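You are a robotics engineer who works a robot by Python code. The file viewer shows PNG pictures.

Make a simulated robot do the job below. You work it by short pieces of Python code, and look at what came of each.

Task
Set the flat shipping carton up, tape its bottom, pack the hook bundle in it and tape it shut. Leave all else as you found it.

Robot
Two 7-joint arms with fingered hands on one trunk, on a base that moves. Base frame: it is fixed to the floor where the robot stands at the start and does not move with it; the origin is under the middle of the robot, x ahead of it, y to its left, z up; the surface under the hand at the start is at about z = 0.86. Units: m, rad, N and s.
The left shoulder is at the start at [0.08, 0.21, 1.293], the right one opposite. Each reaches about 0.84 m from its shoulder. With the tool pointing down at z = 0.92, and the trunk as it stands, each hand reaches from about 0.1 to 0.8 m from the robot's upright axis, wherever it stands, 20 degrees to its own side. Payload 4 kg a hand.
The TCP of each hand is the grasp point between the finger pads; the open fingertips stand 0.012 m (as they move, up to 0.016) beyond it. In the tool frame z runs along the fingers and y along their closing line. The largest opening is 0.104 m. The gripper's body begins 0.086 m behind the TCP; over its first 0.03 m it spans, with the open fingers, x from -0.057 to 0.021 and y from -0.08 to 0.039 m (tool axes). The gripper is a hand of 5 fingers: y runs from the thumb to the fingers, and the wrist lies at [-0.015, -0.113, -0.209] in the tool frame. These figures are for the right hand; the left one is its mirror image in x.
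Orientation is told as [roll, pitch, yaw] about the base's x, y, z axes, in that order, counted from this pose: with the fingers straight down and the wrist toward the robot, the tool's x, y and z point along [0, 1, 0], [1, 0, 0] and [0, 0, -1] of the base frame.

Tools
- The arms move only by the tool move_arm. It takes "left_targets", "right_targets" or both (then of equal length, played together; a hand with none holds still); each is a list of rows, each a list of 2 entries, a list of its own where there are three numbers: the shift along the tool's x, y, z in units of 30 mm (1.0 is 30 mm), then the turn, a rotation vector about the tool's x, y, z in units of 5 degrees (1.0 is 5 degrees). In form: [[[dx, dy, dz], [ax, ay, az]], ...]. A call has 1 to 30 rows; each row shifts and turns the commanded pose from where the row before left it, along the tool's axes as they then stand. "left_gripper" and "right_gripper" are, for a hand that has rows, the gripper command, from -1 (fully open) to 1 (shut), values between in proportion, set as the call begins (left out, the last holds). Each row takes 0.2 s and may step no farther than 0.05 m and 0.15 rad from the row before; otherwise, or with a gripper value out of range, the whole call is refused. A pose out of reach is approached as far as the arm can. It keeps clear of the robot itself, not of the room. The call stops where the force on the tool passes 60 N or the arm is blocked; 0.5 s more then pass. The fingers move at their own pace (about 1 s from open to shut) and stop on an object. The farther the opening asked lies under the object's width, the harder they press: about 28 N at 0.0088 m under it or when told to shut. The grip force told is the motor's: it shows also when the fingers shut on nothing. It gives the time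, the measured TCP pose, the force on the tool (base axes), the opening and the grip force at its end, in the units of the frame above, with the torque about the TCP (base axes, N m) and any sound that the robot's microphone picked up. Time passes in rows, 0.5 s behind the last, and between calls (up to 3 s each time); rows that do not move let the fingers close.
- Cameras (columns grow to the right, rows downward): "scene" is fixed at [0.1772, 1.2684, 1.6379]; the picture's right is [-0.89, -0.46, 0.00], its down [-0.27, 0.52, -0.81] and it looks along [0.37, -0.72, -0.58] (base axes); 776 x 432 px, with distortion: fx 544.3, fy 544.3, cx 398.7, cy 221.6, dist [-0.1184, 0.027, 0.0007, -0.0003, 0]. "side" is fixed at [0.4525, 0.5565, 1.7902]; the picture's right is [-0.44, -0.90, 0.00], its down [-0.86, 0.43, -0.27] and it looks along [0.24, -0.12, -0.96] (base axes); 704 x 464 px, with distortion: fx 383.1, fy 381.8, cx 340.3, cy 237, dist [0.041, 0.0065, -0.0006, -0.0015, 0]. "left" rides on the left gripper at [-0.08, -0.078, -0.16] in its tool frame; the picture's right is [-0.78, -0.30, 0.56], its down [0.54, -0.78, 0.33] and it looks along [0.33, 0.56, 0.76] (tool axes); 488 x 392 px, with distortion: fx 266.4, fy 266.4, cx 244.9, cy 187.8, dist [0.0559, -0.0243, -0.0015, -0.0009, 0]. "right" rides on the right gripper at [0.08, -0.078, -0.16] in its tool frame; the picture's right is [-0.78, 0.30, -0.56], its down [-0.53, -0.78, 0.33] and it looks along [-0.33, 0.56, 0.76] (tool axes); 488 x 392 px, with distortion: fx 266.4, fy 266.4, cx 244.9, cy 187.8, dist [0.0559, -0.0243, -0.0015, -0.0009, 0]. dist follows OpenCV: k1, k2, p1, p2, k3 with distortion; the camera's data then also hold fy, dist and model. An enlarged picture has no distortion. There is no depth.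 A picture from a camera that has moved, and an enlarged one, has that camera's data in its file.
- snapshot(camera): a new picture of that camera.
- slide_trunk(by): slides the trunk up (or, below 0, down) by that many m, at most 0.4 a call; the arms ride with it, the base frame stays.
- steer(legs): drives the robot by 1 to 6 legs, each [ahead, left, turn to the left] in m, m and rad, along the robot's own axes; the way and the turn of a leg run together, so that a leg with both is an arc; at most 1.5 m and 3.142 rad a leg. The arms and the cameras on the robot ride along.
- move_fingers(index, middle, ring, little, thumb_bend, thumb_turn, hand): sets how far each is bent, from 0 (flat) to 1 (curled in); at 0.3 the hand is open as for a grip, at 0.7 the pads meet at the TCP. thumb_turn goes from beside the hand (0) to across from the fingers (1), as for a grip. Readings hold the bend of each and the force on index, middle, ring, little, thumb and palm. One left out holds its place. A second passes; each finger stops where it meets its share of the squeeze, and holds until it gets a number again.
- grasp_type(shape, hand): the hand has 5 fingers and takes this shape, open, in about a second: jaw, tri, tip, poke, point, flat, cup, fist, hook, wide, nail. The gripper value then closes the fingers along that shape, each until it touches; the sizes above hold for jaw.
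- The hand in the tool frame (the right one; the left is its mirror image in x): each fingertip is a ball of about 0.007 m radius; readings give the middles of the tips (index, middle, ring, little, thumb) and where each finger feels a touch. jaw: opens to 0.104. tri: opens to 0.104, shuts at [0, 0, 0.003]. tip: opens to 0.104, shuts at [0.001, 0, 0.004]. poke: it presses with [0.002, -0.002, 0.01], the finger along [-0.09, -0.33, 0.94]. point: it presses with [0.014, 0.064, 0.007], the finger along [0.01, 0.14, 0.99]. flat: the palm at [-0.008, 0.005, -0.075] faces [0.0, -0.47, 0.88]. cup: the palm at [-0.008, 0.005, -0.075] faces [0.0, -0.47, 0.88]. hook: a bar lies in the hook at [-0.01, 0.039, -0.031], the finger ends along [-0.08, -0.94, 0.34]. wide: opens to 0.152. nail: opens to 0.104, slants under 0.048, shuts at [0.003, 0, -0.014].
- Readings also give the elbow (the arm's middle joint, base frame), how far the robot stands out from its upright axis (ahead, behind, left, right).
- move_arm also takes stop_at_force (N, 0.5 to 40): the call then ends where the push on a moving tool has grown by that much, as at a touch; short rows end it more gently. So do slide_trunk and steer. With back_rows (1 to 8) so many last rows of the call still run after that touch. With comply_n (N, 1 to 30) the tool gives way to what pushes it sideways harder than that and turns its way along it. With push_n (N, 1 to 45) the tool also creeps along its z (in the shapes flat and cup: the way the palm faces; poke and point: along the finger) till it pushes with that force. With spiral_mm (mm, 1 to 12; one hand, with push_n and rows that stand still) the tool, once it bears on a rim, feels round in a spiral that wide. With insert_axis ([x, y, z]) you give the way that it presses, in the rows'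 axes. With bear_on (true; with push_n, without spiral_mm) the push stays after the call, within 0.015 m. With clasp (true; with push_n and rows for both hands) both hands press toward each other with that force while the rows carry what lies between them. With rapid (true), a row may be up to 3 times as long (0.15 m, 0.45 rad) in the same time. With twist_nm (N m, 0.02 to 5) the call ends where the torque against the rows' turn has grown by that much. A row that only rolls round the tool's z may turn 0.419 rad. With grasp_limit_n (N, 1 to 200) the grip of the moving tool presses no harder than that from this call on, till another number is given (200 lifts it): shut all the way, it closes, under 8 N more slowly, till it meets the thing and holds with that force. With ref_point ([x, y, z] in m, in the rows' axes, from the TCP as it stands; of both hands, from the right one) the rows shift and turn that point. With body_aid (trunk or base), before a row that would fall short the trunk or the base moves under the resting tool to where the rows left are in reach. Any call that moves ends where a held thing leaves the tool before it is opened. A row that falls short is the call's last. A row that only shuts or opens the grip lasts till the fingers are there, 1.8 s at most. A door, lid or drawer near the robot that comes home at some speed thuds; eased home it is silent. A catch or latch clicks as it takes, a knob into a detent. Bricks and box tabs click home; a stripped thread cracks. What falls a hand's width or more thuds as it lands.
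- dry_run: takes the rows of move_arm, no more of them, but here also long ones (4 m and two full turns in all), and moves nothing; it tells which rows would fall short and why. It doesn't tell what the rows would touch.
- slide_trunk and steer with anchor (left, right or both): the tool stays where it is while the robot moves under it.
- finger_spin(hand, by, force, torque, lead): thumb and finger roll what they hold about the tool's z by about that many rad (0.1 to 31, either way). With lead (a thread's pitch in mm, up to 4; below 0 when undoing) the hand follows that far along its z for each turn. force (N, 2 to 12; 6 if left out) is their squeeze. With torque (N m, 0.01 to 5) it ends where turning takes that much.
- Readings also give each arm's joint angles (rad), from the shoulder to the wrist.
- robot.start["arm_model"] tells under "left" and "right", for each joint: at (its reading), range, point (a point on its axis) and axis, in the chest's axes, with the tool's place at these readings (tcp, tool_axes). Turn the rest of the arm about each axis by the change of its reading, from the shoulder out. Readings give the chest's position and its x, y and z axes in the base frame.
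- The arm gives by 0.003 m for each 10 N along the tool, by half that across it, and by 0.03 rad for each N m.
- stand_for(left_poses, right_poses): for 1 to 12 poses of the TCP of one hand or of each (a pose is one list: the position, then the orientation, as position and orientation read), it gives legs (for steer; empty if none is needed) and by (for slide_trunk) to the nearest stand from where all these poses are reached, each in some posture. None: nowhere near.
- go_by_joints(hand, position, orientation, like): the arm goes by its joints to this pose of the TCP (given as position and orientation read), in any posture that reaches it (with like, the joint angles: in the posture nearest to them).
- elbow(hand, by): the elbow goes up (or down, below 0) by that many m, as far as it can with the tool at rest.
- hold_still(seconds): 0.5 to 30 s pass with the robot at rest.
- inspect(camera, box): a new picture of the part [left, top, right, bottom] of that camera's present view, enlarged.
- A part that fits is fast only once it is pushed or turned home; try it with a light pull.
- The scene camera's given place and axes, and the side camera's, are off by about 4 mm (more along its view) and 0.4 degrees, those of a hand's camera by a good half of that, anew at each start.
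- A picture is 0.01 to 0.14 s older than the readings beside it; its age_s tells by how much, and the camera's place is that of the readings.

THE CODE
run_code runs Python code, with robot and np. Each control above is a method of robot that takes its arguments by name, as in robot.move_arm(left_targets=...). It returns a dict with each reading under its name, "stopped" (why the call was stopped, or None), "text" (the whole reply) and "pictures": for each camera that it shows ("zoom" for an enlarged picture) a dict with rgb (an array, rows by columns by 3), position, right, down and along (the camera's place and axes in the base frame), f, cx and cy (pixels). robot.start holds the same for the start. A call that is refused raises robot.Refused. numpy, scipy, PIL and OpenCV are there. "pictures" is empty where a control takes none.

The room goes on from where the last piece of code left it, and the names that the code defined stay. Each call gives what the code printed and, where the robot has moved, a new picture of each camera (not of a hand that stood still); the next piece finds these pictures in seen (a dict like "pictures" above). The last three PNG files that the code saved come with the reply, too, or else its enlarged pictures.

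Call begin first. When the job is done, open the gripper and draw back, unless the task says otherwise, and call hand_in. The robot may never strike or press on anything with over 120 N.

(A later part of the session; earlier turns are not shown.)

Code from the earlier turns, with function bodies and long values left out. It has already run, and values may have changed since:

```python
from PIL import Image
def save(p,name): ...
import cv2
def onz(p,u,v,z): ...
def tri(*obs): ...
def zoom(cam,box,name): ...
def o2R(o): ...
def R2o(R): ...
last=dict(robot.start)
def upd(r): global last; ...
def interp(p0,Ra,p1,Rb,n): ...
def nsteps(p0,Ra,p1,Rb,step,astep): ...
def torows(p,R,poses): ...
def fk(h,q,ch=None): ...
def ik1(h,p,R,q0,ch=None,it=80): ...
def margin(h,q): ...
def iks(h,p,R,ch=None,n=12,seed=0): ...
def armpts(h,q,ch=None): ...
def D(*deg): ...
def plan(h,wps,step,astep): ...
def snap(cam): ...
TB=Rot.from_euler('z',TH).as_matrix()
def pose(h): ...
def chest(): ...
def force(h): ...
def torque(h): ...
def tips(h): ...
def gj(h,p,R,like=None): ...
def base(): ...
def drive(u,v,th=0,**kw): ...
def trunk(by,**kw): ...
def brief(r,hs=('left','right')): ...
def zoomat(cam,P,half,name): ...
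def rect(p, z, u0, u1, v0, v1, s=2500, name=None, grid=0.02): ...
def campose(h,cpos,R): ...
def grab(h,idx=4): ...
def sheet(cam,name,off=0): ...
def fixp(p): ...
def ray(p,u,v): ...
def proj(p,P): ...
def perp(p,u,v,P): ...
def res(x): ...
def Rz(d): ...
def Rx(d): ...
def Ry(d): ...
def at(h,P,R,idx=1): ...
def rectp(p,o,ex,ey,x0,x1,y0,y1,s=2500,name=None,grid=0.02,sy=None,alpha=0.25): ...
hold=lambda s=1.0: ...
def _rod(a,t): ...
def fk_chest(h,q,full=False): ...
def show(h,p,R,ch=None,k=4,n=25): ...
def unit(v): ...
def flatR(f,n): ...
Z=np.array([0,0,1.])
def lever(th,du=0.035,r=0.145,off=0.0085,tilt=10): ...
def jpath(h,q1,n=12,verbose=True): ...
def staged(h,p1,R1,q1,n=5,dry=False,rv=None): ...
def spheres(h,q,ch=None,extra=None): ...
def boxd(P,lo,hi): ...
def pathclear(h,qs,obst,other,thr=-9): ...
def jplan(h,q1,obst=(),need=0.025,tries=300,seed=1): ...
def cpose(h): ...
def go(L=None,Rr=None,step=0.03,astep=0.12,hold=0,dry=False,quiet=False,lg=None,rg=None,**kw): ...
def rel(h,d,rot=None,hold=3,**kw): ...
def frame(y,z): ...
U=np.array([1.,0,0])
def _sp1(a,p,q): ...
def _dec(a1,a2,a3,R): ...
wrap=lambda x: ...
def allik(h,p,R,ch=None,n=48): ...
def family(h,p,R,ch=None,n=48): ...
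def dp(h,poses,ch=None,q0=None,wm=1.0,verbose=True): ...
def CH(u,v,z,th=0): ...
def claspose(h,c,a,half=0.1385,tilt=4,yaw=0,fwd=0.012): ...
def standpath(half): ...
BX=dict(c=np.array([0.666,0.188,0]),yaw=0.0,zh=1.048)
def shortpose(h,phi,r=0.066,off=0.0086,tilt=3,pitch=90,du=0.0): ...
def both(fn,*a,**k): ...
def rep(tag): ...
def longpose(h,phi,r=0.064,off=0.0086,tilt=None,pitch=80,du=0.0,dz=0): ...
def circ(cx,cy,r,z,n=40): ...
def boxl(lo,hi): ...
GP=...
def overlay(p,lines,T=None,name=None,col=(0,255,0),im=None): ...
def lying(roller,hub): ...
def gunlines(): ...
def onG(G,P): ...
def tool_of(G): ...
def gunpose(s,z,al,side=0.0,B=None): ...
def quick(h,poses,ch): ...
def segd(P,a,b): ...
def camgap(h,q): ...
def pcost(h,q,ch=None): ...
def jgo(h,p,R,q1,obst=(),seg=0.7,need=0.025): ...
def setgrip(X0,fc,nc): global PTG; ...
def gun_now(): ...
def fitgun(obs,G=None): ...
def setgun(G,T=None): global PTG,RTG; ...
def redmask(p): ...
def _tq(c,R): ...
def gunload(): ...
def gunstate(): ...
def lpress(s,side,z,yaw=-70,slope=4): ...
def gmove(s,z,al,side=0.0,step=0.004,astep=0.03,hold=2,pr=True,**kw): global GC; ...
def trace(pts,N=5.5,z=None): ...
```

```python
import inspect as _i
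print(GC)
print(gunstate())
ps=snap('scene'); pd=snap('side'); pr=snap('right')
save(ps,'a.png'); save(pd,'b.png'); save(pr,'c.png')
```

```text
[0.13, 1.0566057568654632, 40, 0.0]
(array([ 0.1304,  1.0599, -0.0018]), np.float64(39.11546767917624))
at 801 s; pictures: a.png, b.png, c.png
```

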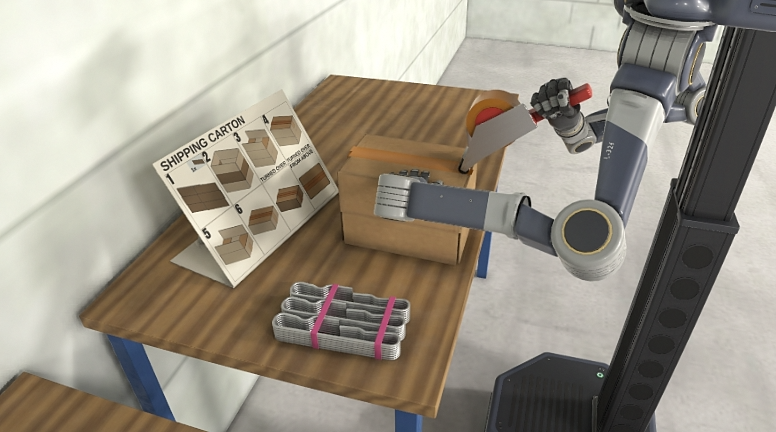

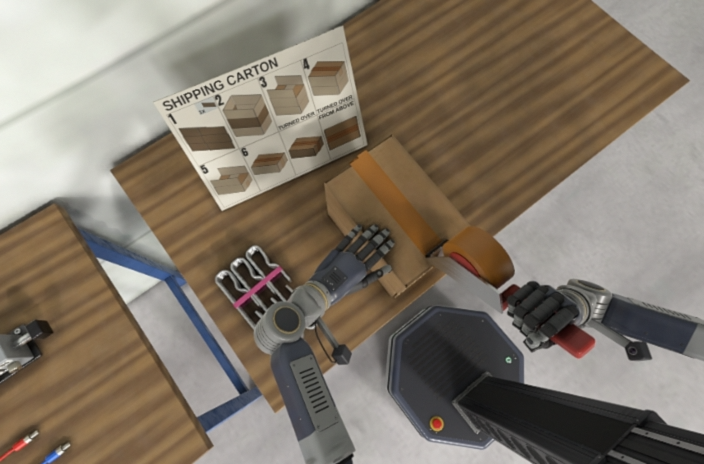

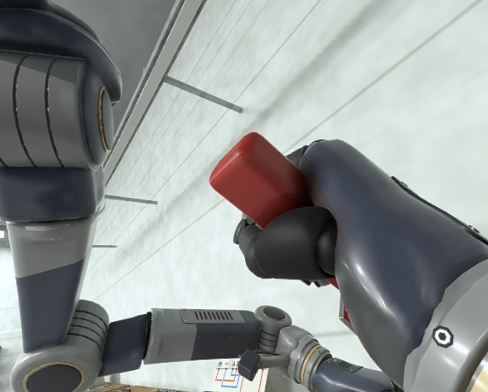

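```python
for s,z,al in [(0.136,1.0566,37),(0.140,1.0565,34),(0.1435,1.0545,31),(0.1455,1.051,28),(0.146,1.046,26),(0.146,1.040,24)]:
    f=gmove(s,z,al,step=0.003)
    if np.abs(f).max()>12: print('HALT');break
P=BX['c']+Rz(BX['yaw'])@(-U)*0.138+Z*1.03
zoomat('scene',P,70,'a.png'); zoomat('side',P,70,'b.png')
```

```text
cmd 0.1360 1.0566 37 | at [ 0.1351  1.0586 -0.0013] 36.1 | F(s,z,side) [-0.4  4.  -0.5] tx 0.04 | L [ 0.8 -1.2 11.9]  
cmd 0.1400 1.0565 34 | at [ 0.1405  1.0584 -0.0021] 33.2 | F(s,z,side) [-0.2  4.1  0.4] tx -0.00 | L [ 1.3 -1.3 11.6]  
cmd 0.1435 1.0545 31 | at [ 0.1449  1.0568 -0.0024] 30.2 | F(s,z,side) [1.7 5.4 0.5] tx -0.03 | L [ 1.6 -0.1 12.4]  
cmd 0.1455 1.0510 28 | at [ 0.1497  1.052  -0.0012] 28.0 | F(s,z,side) [ 5.2  6.5 -0.5] tx -0.07 | L [ 1.  -0.  11.5]  
  !! off right 0.0079 0.015
cmd 0.1460 1.0460 26 | at [ 0.1516  1.0504 -0.0041] 25.2 | F(s,z,side) [ 7.5  8.6 -0.4] tx -0.10 | L [ 1.6 -0.4 11.5]  
  !! off right 0.0079 0.028
cmd 0.1460 1.0400 24 | at [ 0.1507  1.0473 -0.0024] 22.5 | F(s,z,side) [10.5 10.8  0.2] tx -0.14 | L [ 2.3 -0.8 11. ]
at 812 s; pictures: scene, right, side, a.png, b.png
```

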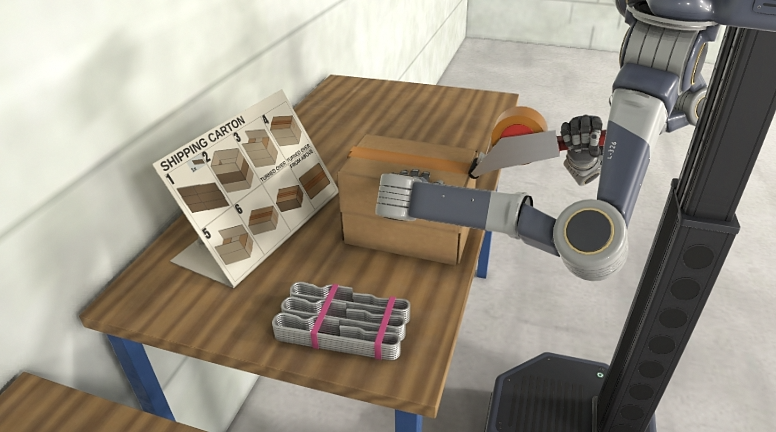

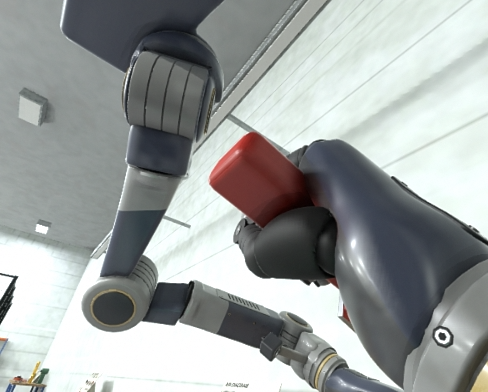

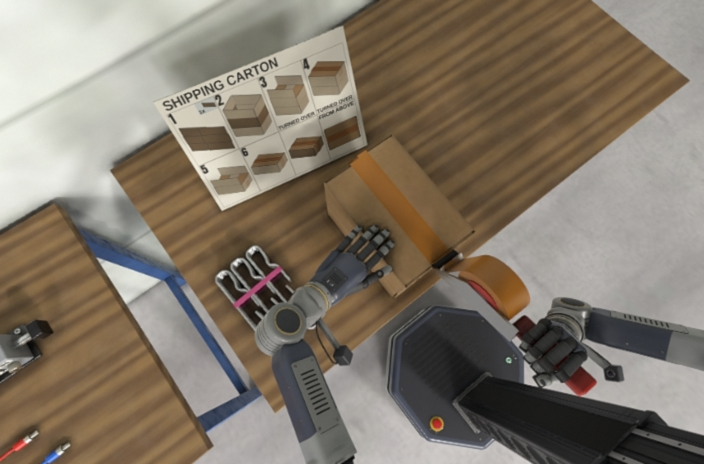

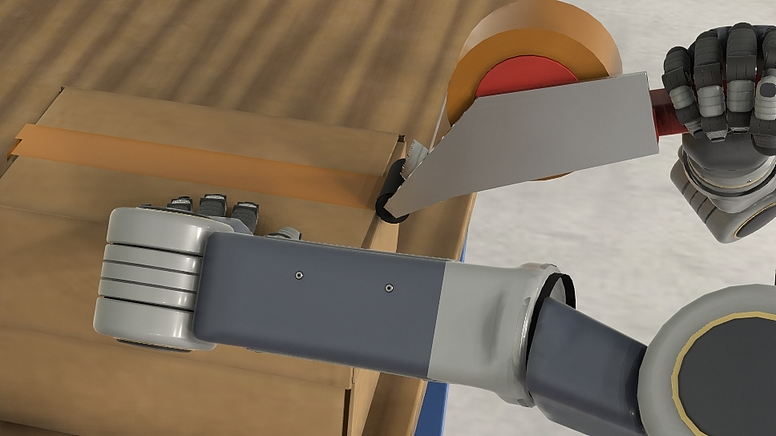

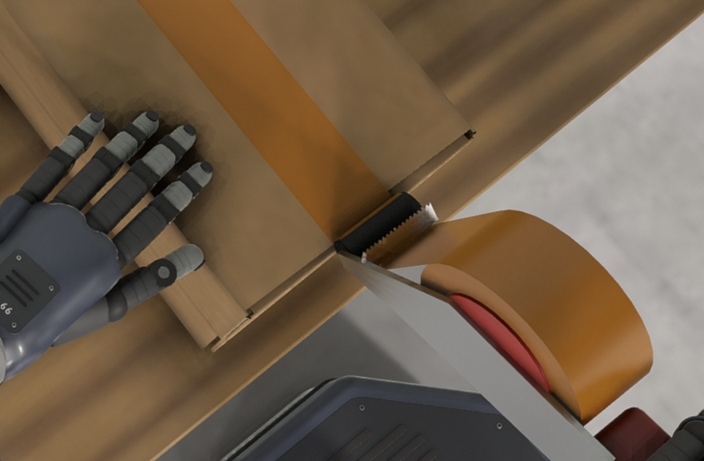

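```python
for s,z,al in [(0.147,1.047,24),(0.1495,1.048,23),(0.1515,1.048,22),(0.153,1.047,22)]:
    f=gmove(s,z,al,step=0.003)
    if np.abs(f).max()>14: print('HALT');break
zoomat('scene',P,50,'a.png'); zoomat('side',P,50,'b.png')
```

```text
cmd 0.1470 1.0470 24 | at [ 0.1502  1.0492 -0.0026] 23.2 | F(s,z,side) [4.8 6.3 0.2] tx -0.07 | L [ 2.3 -0.8 11.9]  
cmd 0.1495 1.0480 23 | at [0.1524 1.0422 0.0004] 23.8 | F(s,z,side) [ 0.3  0.2 -0.6] tx 0.00 | L [ 0.2  1.1 11. ]  
cmd 0.1515 1.0480 22 | at [0.1558 1.0429 0.0005] 22.8 | F(s,z,side) [-0.  -0.1  0.2] tx 0.03 | L [-1.  -0.6 11.1]  
cmd 0.1530 1.0470 22 | at [0.1569 1.0407 0.0002] 22.8 | F(s,z,side) [ 0.1 -0.1 -0.6] tx -0.02 | L [ 0.7  0.9 12.4]
at 817 s; pictures: scene, right, left, side, a.png, b.png
```

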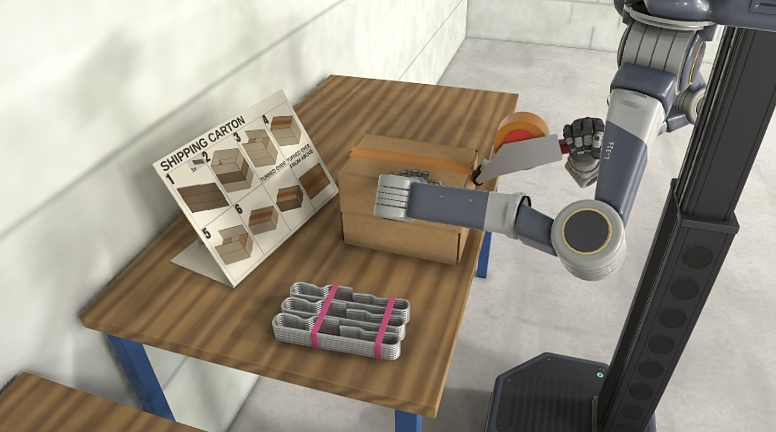

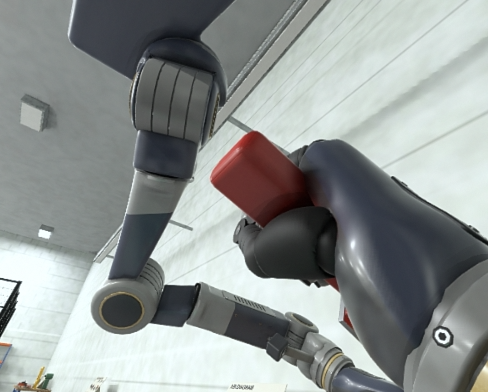

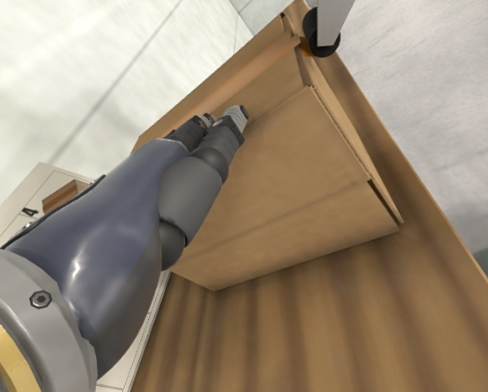

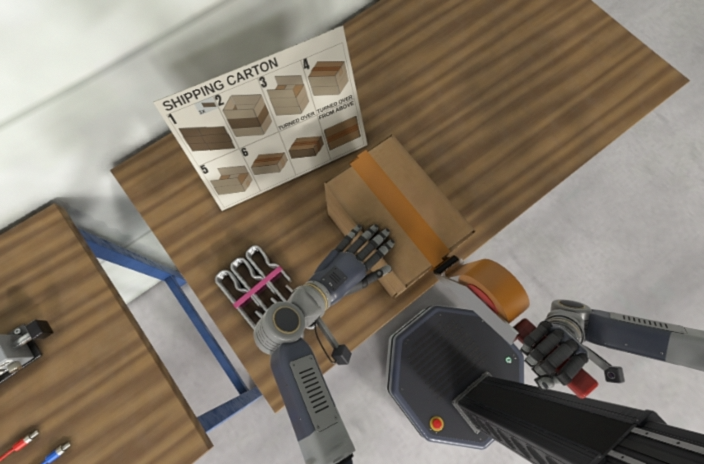

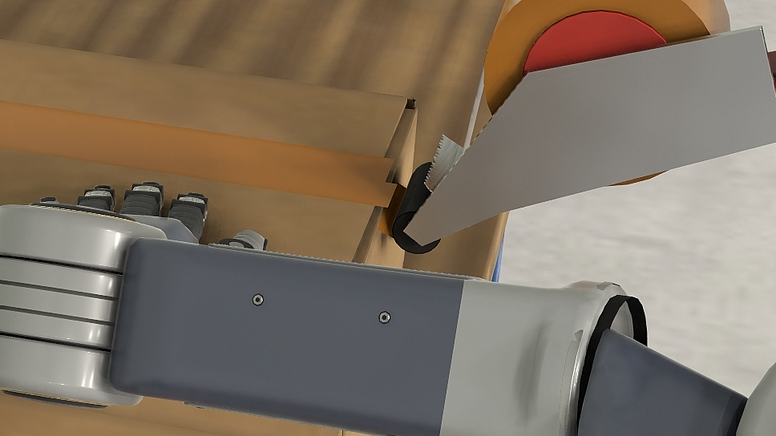

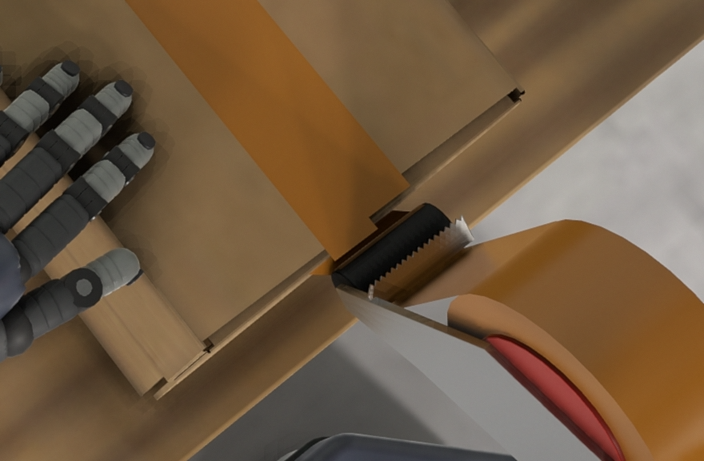

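```python
z0=robot.inspect(camera='left',box=[260,0,380,96]); save(z0['pictures']['zoom'],'a.png')
for s,z,al in [(0.148,1.048,22),(0.146,1.047,22),(0.144,1.047,22),(0.1425,1.047,22)]:
    f=gmove(s,z,al,step=0.003)
    if f[0]>4: break
z0=robot.inspect(camera='left',box=[260,0,380,96]); save(z0['pictures']['zoom'],'b.png')
zoomat('scene',P,50,'c.png')
```

```text
cmd 0.1480 1.0480 22 | at [ 0.1514  1.0418 -0.0012] 22.8 | F(s,z,side) [0.5 0.4 0. ] tx -0.01 | L [-0.7 -0.1 11.4]  
cmd 0.1460 1.0470 22 | at [ 0.1492  1.0404 -0.0007] 22.9 | F(s,z,side) [ 0.7 -0.3 -0.1] tx -0.01 | L [ 0.9 -0.9 11.6]  
cmd 0.1440 1.0470 22 | at [0.1499 1.0397 0.0012] 23.2 | F(s,z,side) [2.5 0.3 0.1] tx 0.03 | L [ 1.1  0.7 11.8]  
cmd 0.1425 1.0470 22 | at [ 0.148   1.0409 -0.0015] 23.3 | F(s,z,side) [ 2.9  0.1 -1.2] tx -0.03 | L [ 0.2 -0.6 11.6]
at 821 s; pictures: scene, right, left, side, a.png, b.png, c.png
```

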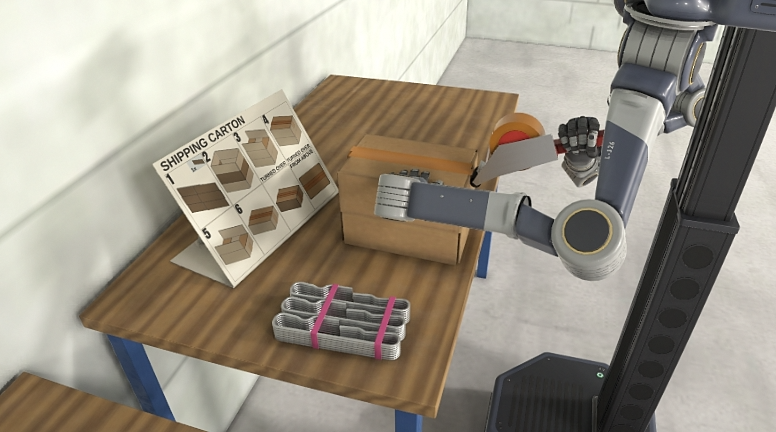

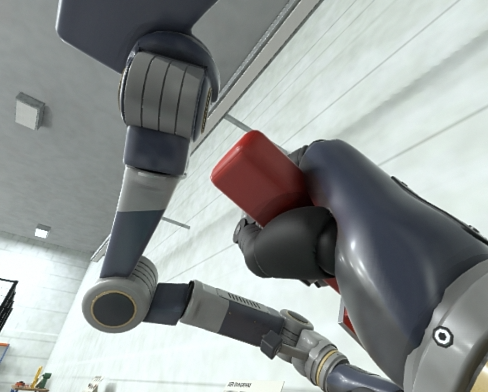

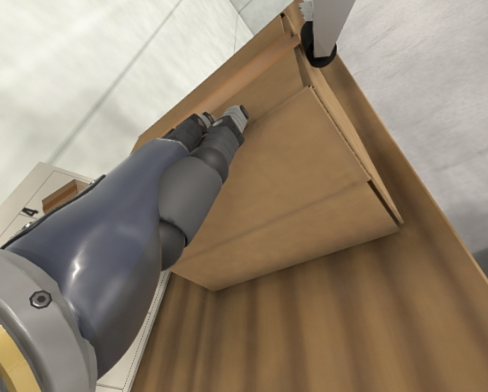

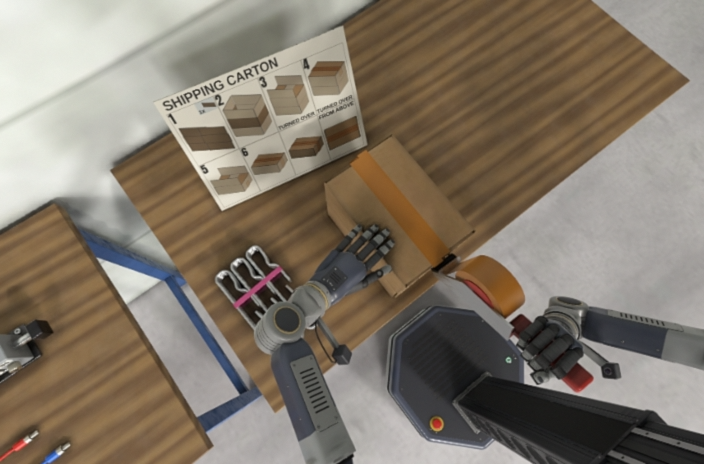

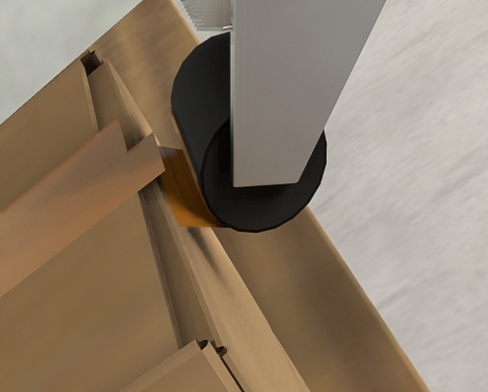

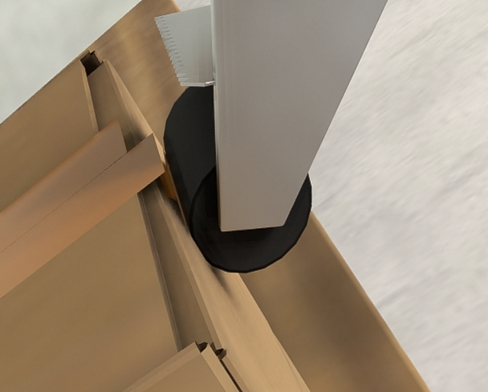

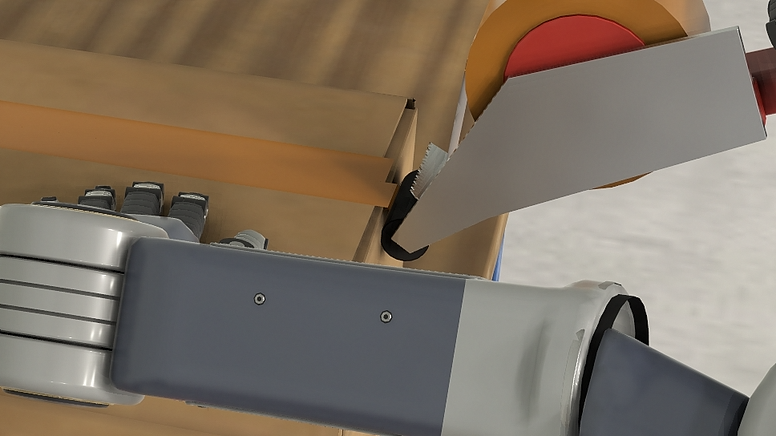

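```python
s=0.141
for z in [1.047,1.041,1.035,1.029,1.023,1.017,1.011,1.006]:
    f=gmove(s,z,22,step=0.003)
    s+=float(np.clip(0.6*0.0012*(f[0]-4.5),-0.002,0.002))
    if np.abs(f).max()>10: print('HALT');break
z0=robot.inspect(camera='left',box=[270,20,410,132]); save(z0['pictures']['zoom'],'b.png')
zoomat('scene',P,50,'c.png')
```

```text
cmd 0.1410 1.0470 22 | at [ 0.1476  1.04   -0.0014] 23.4 | F(s,z,side) [ 3.6  0.3 -0.4] tx -0.02 | L [ 0.5 -1.2 12.1]  
cmd 0.1404 1.0410 22 | at [0.1454 1.0336 0.0002] 23.3 | F(s,z,side) [4.  0.5 0.3] tx 0.02 | L [ 0.3 -1.  10.5]  
cmd 0.1400 1.0350 22 | at [ 0.1466  1.0269 -0.0023] 23.4 | F(s,z,side) [ 4.1  0.5 -0.6] tx 0.00 | L [ 0.2  0.8 12.9]  
cmd 0.1397 1.0290 22 | at [ 0.1462  1.0224 -0.0013] 23.4 | F(s,z,side) [ 2.8 -0.2 -1.1] tx -0.00 | L [ 1.4 -0.6 12.6]  
cmd 0.1385 1.0230 22 | at [ 0.1445  1.0159 -0.0012] 23.4 | F(s,z,side) [ 3.8  0.1 -0.4] tx -0.01 | L [-0.2 -0.9 11.9]  
cmd 0.1380 1.0170 22 | at [ 0.1444  1.009  -0.0018] 23.5 | F(s,z,side) [ 3.3 -0.1 -0.7] tx 0.05 | L [ 0.1  0.1 12. ]  
cmd 0.1371 1.0110 22 | at [ 0.1437  1.004  -0.0005] 23.5 | F(s,z,side) [ 3.5  0.1 -0.4] tx -0.01 | L [ 0.4 -0.2 11.4]  
cmd 0.1364 1.0060 22 | at [ 0.1431  0.9988 -0.001 ] 23.5 | F(s,z,side) [4.  0.  0.5] tx 0.06 | L [ 0.   0.6 12.2]
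at 832 s; pictures: scene, right, side, b.png, c.png
```

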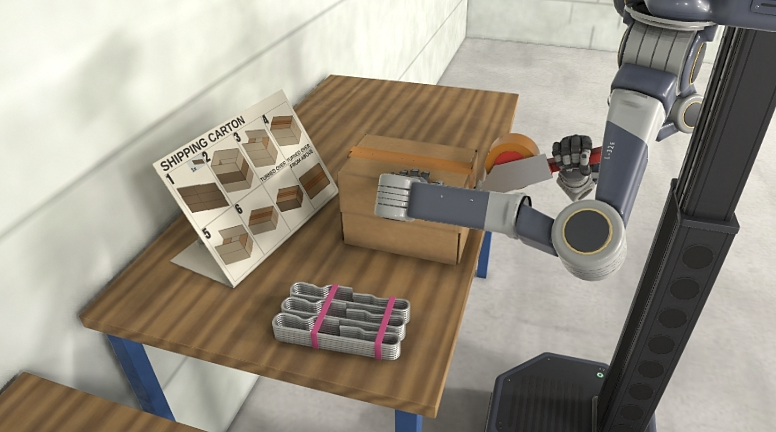

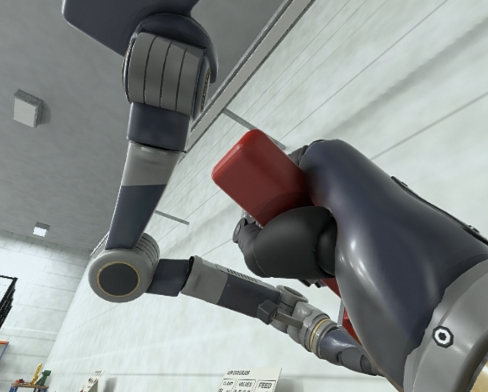

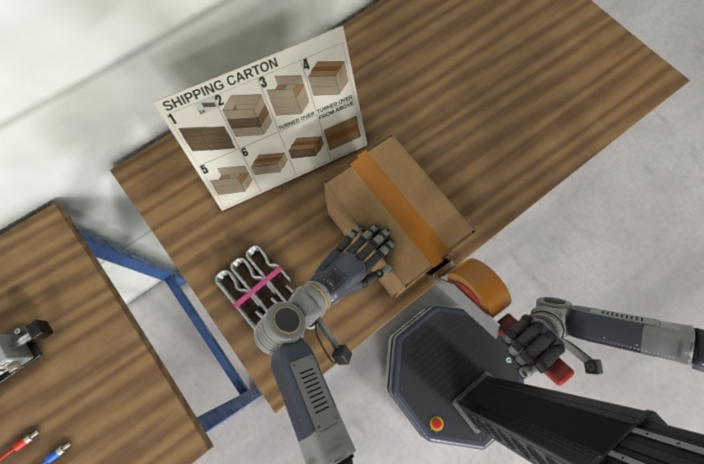

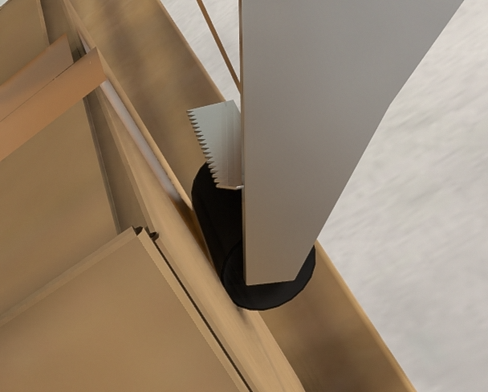

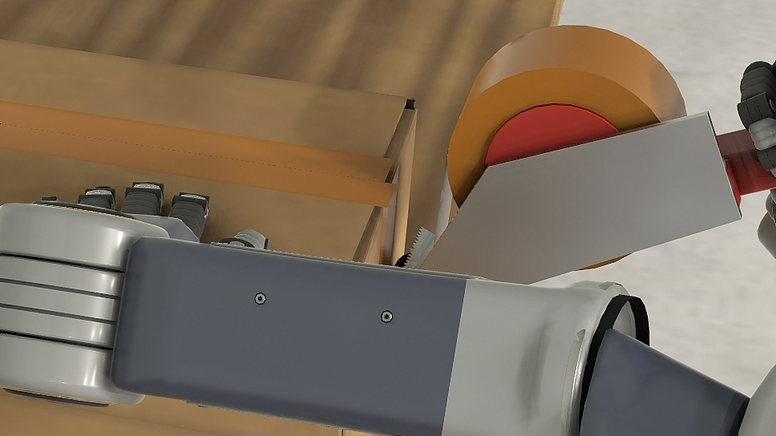

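```python
for s,z,al in [(0.146,1.000,24),(0.149,0.997,32),(0.149,0.995,40),(0.149,0.993,46)]:
    f=gmove(s,z,al,step=0.003)
    if np.abs(f).max()>6: print('HALT');break
z0=robot.inspect(camera='left',box=[270,20,410,132]); save(z0['pictures']['zoom'],'b.png')
zoomat('scene',P,50,'c.png')
```

```text
cmd 0.1460 1.0000 24 | at [ 0.1501  0.994  -0.0003] 24.8 | F(s,z,side) [-0.1 -0.1  0.2] tx 0.03 | L [ 0.5 -0.8 11.9]  
cmd 0.1490 0.9970 32 | at [ 0.1502  0.9968 -0.0019] 31.8 | F(s,z,side) [ 0.3  0.4 -0.3] tx -0.01 | L [-0.2 -1.  11.5]  
cmd 0.1490 0.9950 40 | at [ 0.1484  0.9959 -0.0013] 39.7 | F(s,z,side) [0.3 0.5 0.7] tx 0.00 | L [-0.2  0.5 11.1]  
cmd 0.1490 0.9930 46 | at [ 0.1509  0.9933 -0.0023] 45.8 | F(s,z,side) [0.3 0.7 0.6] tx -0.00 | L [ 0.3 -0.4 12.2]
at 842 s; pictures: scene, right, side, b.png, c.png
```

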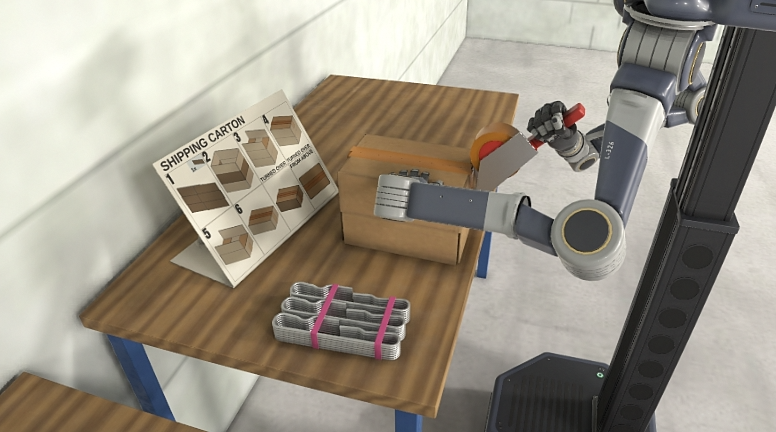

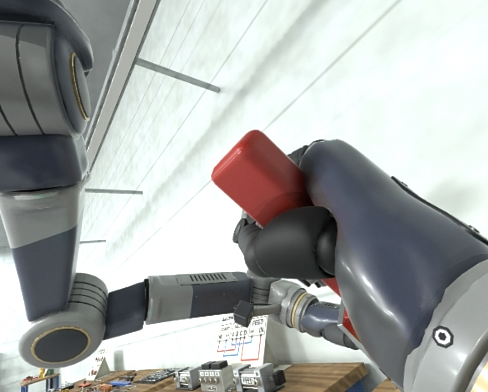

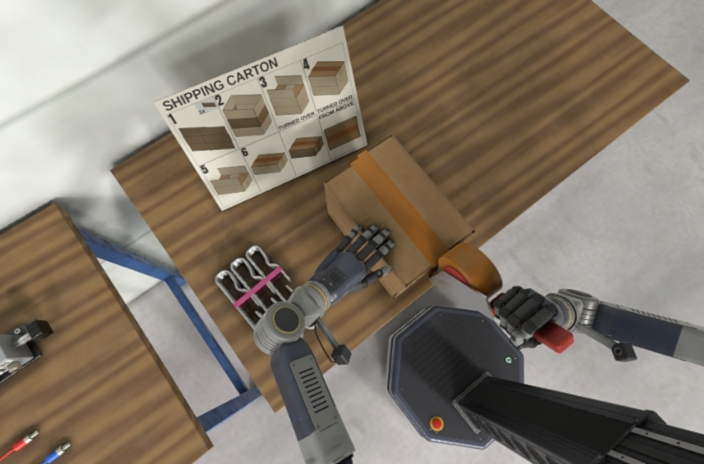

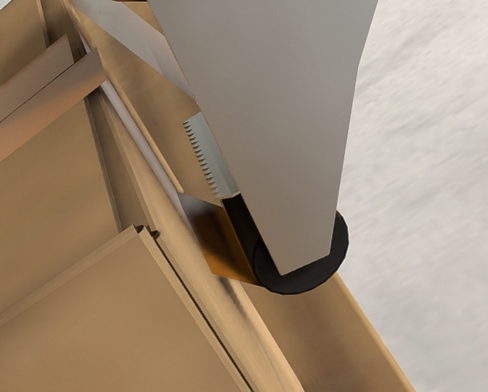

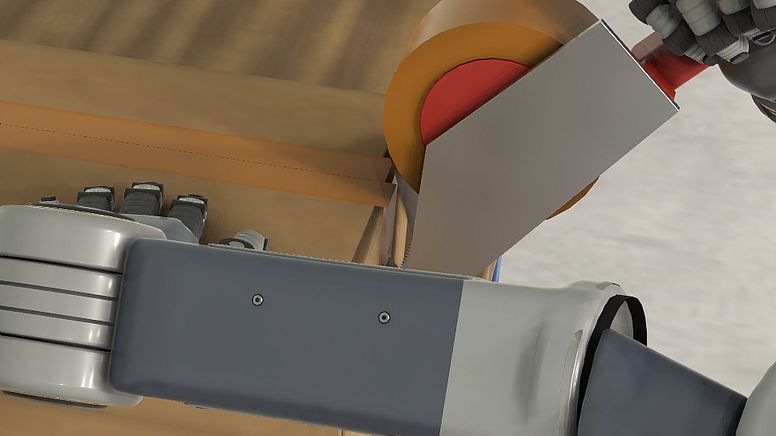

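```python
for s,z,al in [(0.149,0.992,51),(0.149,0.991,55),(0.149,0.991,59)]:
    f=gmove(s,z,al,step=0.003)
    if np.abs(f).max()>3: print('HALT');break
print(last['text'] if isinstance(last,dict) else last)
z0=robot.inspect(camera='left',box=[270,20,410,132]); save(z0['pictures']['zoom'],'b.png')
zoomat('scene',P,50,'c.png')
```

```text
cmd 0.1490 0.9920 51 | at [ 0.1499  0.9921 -0.0009] 50.8 | F(s,z,side) [-0.4 -0.6 -1.2] tx -0.04 | L [-0.4  0.5 11.4]  
cmd 0.1490 0.9910 55 | at [ 0.1498  0.9909 -0.0024] 54.7 | F(s,z,side) [-0.1 -0.1  0.2] tx -0.00 | L [-0.6  0.6 11.8]  
cmd 0.1490 0.9910 59 | at [ 0.1538  0.9913 -0.0018] 59.0 | F(s,z,side) [ 2.5  3.7 -0.4] tx -0.09 | L [ 0.7 -0.6 11.4]  
HALT
time_s: 847.7
left_position: [0.5607, 0.4609, 1.0058]
left_orientation: [0.004, -0.32, -1.221]
left_wrist_force: [0.8, -0.5, 11.4]
left_mean force: [0.67, -0.6, 12.13]
left_wrist_torque: [-0.97, -0.46, 0.07]
left_gripper_width: 0.0
left_grasp_force: 0.1
left_shape: flat
left_bend: [0.0, 0.0, 0.01, 0.0, 0.7, 0.0]
left_finger forces: [2.5, 9.4, 0.3, 0.0, 0.1, 0.0]
left_fingertips: [[-0.0123, 0.0958, -0.0236], [0.0117, 0.1056, -0.0195], [0.0324, 0.0964, -0.0239], [0.0546, 0.077, -0.0384], [-0.041, 0.0567, -0.0474]]
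left_touch: [[-0.0115, 0.094, -0.0187], [0.0117, 0.1053, -0.0152], -, -, -]
left_joint angles: [1.187, 0.876, -1.574, 1.342, 1.866, -1.187, -1.491]
left_elbow: [0.2163, 0.6467, 1.2011]
right_position: [0.3852, 0.3434, 1.2219]
right_orientation: [1.734, -0.745, -0.019]
right_wrist_force: [-4.1, -1.1, -1.1]
right_mean force: [-3.83, -0.55, 0.22]
right_wrist_torque: [0.04, 0.54, -0.19]
right_gripper_width: 0.0203
right_grasp_force: 63.3
right_shape: fingers
right_bend: [0.92, 0.94, 0.92, 0.9, 0.82, 0.93]
right_finger forces: [24.3, 7.4, 10.8, 8.0, 20.3, 56.2]
right_fingertips: [[0.005, -0.0044, -0.0451], [-0.0095, -0.0128, -0.0462], [-0.0239, -0.0195, -0.0479], [-0.0355, -0.0166, -0.0484], [0.0065, 0.0176, -0.0173]]
right_touch: [[0.0062, -0.0051, -0.0453], [-0.0094, -0.0118, -0.0505], [-0.0256, -0.0184, -0.0505], [-0.0335, -0.0161, -0.0506], [0.0071, -0.0152, -0.0558]]
right_joint angles: [-0.086, -0.578, -0.454, 1.892, 2.412, -0.831, -1.588]
right_elbow: [0.102, -0.0532, 1.1531]
right joints allow a turn about the tool's z of: [1.396, -2.618]
trunk travel left (down, up): [-0.768, 0.072]
robot x, y, heading: [0.157, 0.1931, 0.199]
stands out: [0.521, 0.27, 0.502, 0.298]
chest position: [0.1543, 0.1959, 1.3922]
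chest axes: [[0.9805, 0.1964, 0.0005], [-0.1964, 0.9805, -0.0006], [-0.0006, 0.0005, 1.0]]
stops so far: 1
at 848 s; pictures: scene, right, left, side, b.png, c.png
```

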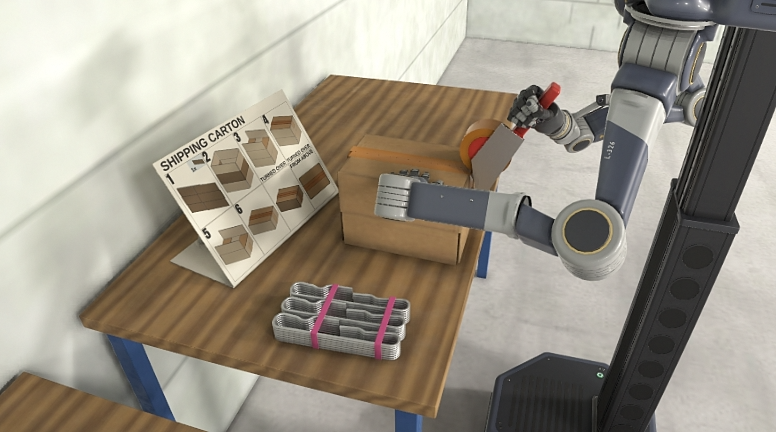

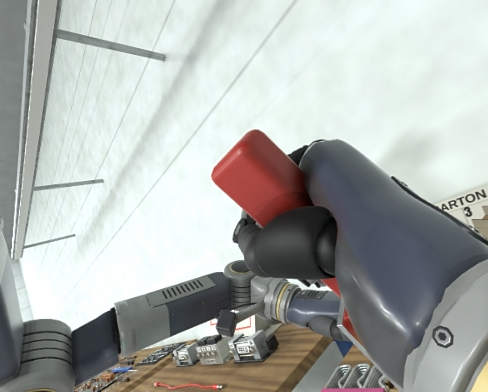

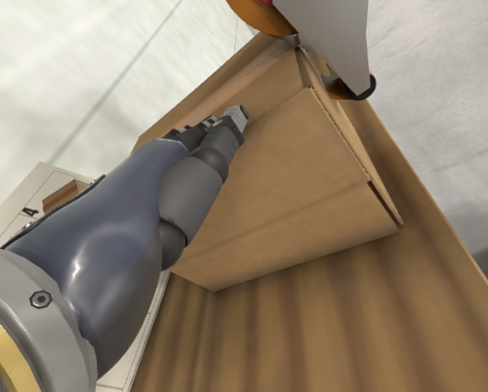

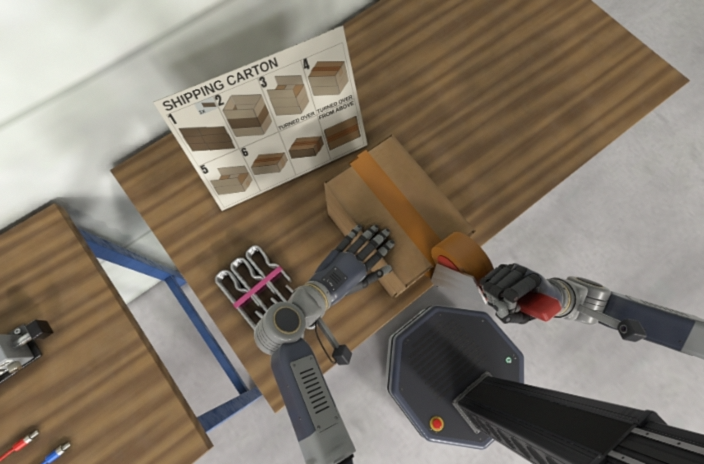

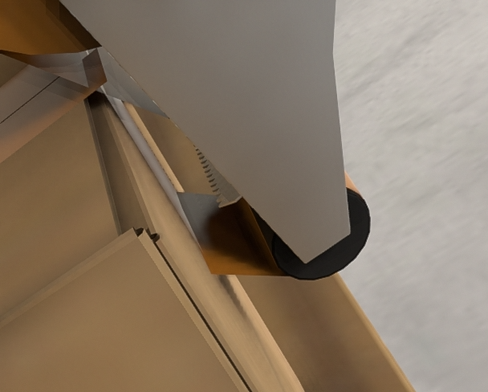

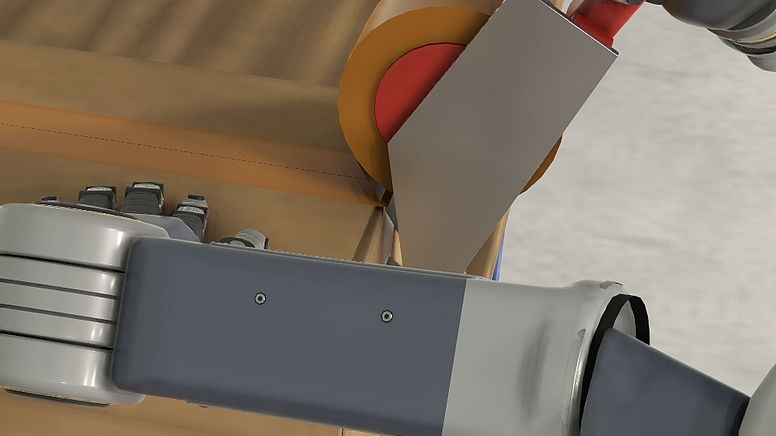

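```python
pz=z0['pictures']['zoom']
d=Rz(BX['yaw'])@(-U); sd=np.cross(d,Z)
def onside(p,x,y,side):
    o,r=ray(p,x,y) if True else None
    t=(side-(o-BX['c'])@sd)/(r@sd); q=o+t*r-BX['c']; return np.array([q@d,q[2]])
print(GP)
print(sd)
for n,(x,y,s_) in dict(roller=(321,228,0.026),blade_near=(222,205,0.025),blade_far=(192,143,-0.025),stuck_near=(211,274,0.024),stuck_far=(178,192,-0.024),corner_near=(103,95,0.024)).items():
    print(n,onside(pz,x,y,s_).round(4))
print(gunstate())
```

```text
{'roller': array([ 0.    ,  0.    , -0.0265]), 'hub': array([ 0.1062,  0.0575, -0.029 ]), 'blade': array([ 0.012,  0.025, -0.025]), 'plate': array([0.182 , 0.0675, 0.026 ]), 'hend': array([0.295, 0.029, 0.   ]), 'blade2': array([0.012, 0.025, 0.025]), 'roller2': array([0.   , 0.   , 0.026]), 'plA': array([0.182 , 0.0675, 0.029 ]), 'plB': array([0.182 , 0.0106, 0.029 ])}
[ 0.0262  0.9997 -0.    ]
roller [0.167  0.9918]
blade_near [0.1505 1.0114]
blade_far [0.1495 1.0066]
stuck_near [0.1402 0.9959]
stuck_far [0.1399 0.9969]
corner_near [0.1406 1.0507]
(array([ 0.1538,  0.9913, -0.0018]), np.float64(59.03917285973034))
at 848 s; pictures: none, as the robot has not moved
```

```python
G=gun_now()
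p1=zoomat('scene',onG(G,[0.1,0.03,0]),75,'a.png')
p2=robot.inspect(camera='left',box=[220,0,400,144])['pictures']['zoom']
p3=zoomat('side',onG(G,[0.1,0.03,0]),75,'c.png')
print(type(p1))
Kl=[np.array([BX['c']+d*0.138+Z*1.052+sd*k for k in (-0.09,0.09)])]
for p_,n in((p1,'a.png'),(p2,'b.png'),(p3,'c.png')):
    im=overlay(p_,gunlines(),G); overlay(p_,Kl,None,n,(255,0,0),im)
```

```text
<class 'dict'>
at 848 s; pictures: a.png, b.png, c.png
```

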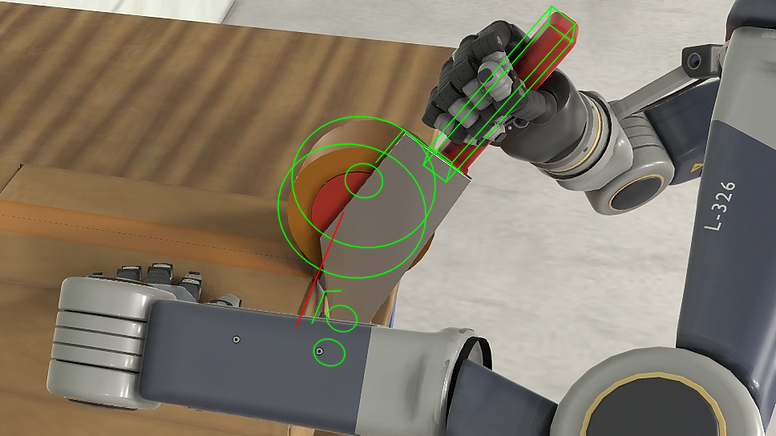

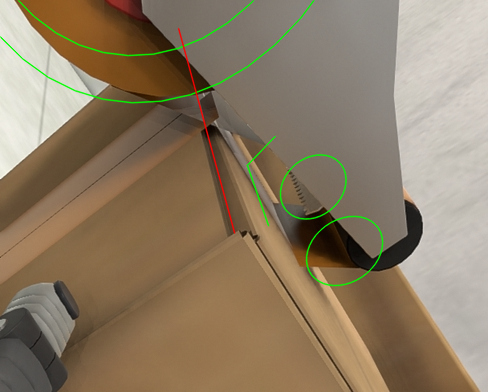

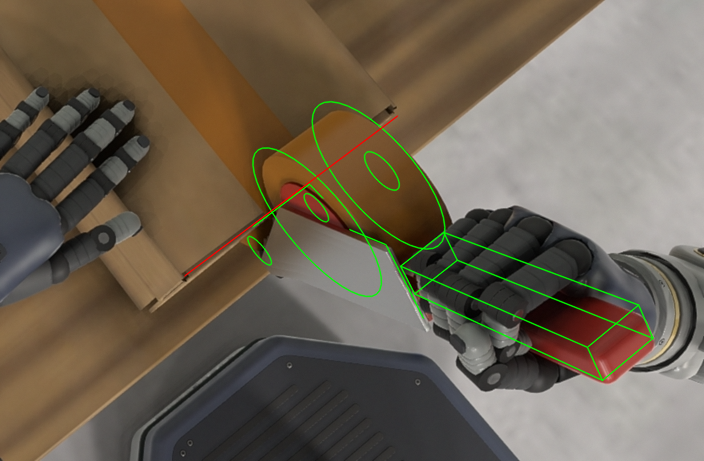

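```python
def sideview(p,side,s0=0.09,s1=0.27,z0=0.96,z1=1.19,sc=3500,name='a.png'):
    W=int((s1-s0)*sc);H=int((z1-z0)*sc)
    ss,zz=np.meshgrid(s0+np.arange(W)/sc,z1-np.arange(H)/sc)
    Pp=BX['c']+ss[...,None]*d+zz[...,None]*Z+side*sd
    uv=proj(p,Pp.reshape(-1,3)).reshape(H,W,2).astype('float32')
    im=cv2.remap(np.asarray(p['rgb']).astype('uint8'),uv[...,0],uv[...,1],cv2.INTER_CUBIC)
    for s_ in np.arange(np.ceil(s0*100)/100,s1,0.01):
        x=int((s_-s0)*sc); cv2.line(im,(x,H-8),(x,H),(255,255,0),1)
        if round(s_*100)%2==0: cv2.putText(im,'%.2f'%s_,(x-14,H-12),0,0.38,(255,255,0),1)
    for z_ in np.arange(np.ceil(z0*100)/100,z1,0.01):
        y=int((z1-z_)*sc); cv2.line(im,(0,y),(8,y),(255,255,0),1)
        if round(z_*100)%2==0: cv2.putText(im,'%.2f'%z_,(10,y+4),0,0.38,(255,255,0),1)
    Image.fromarray(im).save(name); return im
sideview(p1,0.024,name='a.png'); sideview(p2,0.024,name='b.png');
```

```text
at 848 s; pictures: a.png, b.png
```

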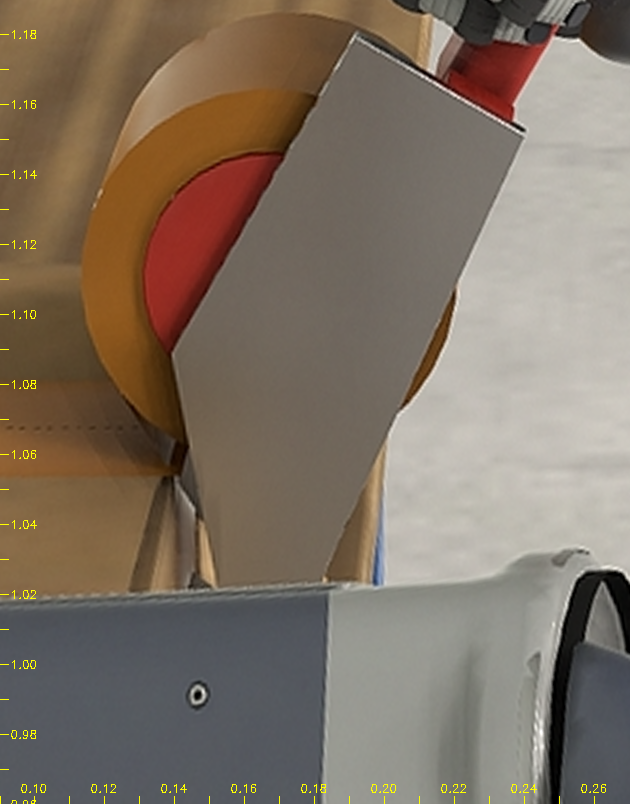

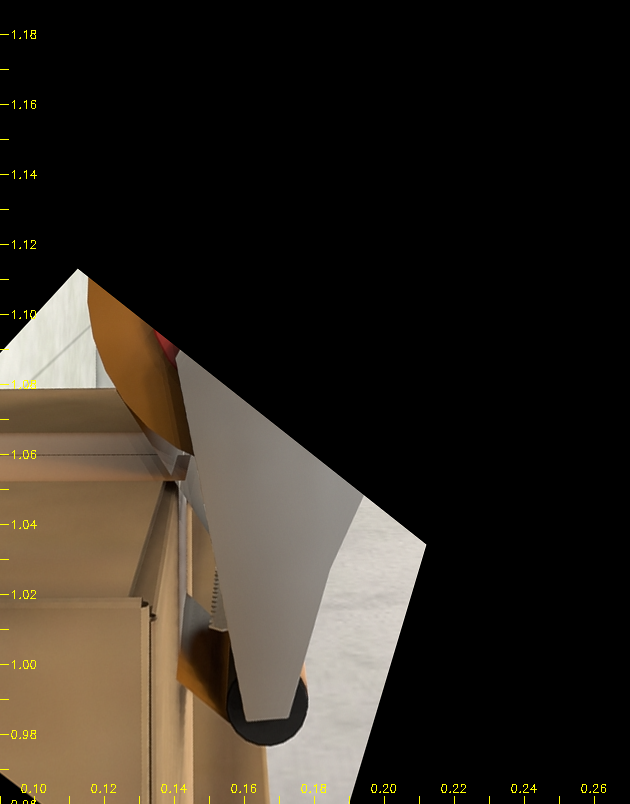

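```python
gmove(0.149,0.992,44,step=0.003)
def look(name='b.png',scn=True):
    p2=robot.inspect(camera='left',box=[230,0,410,144])['pictures']['zoom']
    a=sideview(p2,0.024,0.10,0.22,0.94,1.10,4500,name=name)
    if scn:
        p1=zoomat('scene',onG(gun_now(),[0.08,0.03,0]),60,'a.png')
        sideview(p1,0.024,name='a.png')
look()
```

```text
cmd 0.1490 0.9920 44 | at [ 0.1507  0.9915 -0.0029] 44.0 | F(s,z,side) [0.1 0.2 0.6] tx 0.00 | L [-0.2 -0.5 11.1]
at 853 s; pictures: scene, right, left, side, b.png, a.png
```

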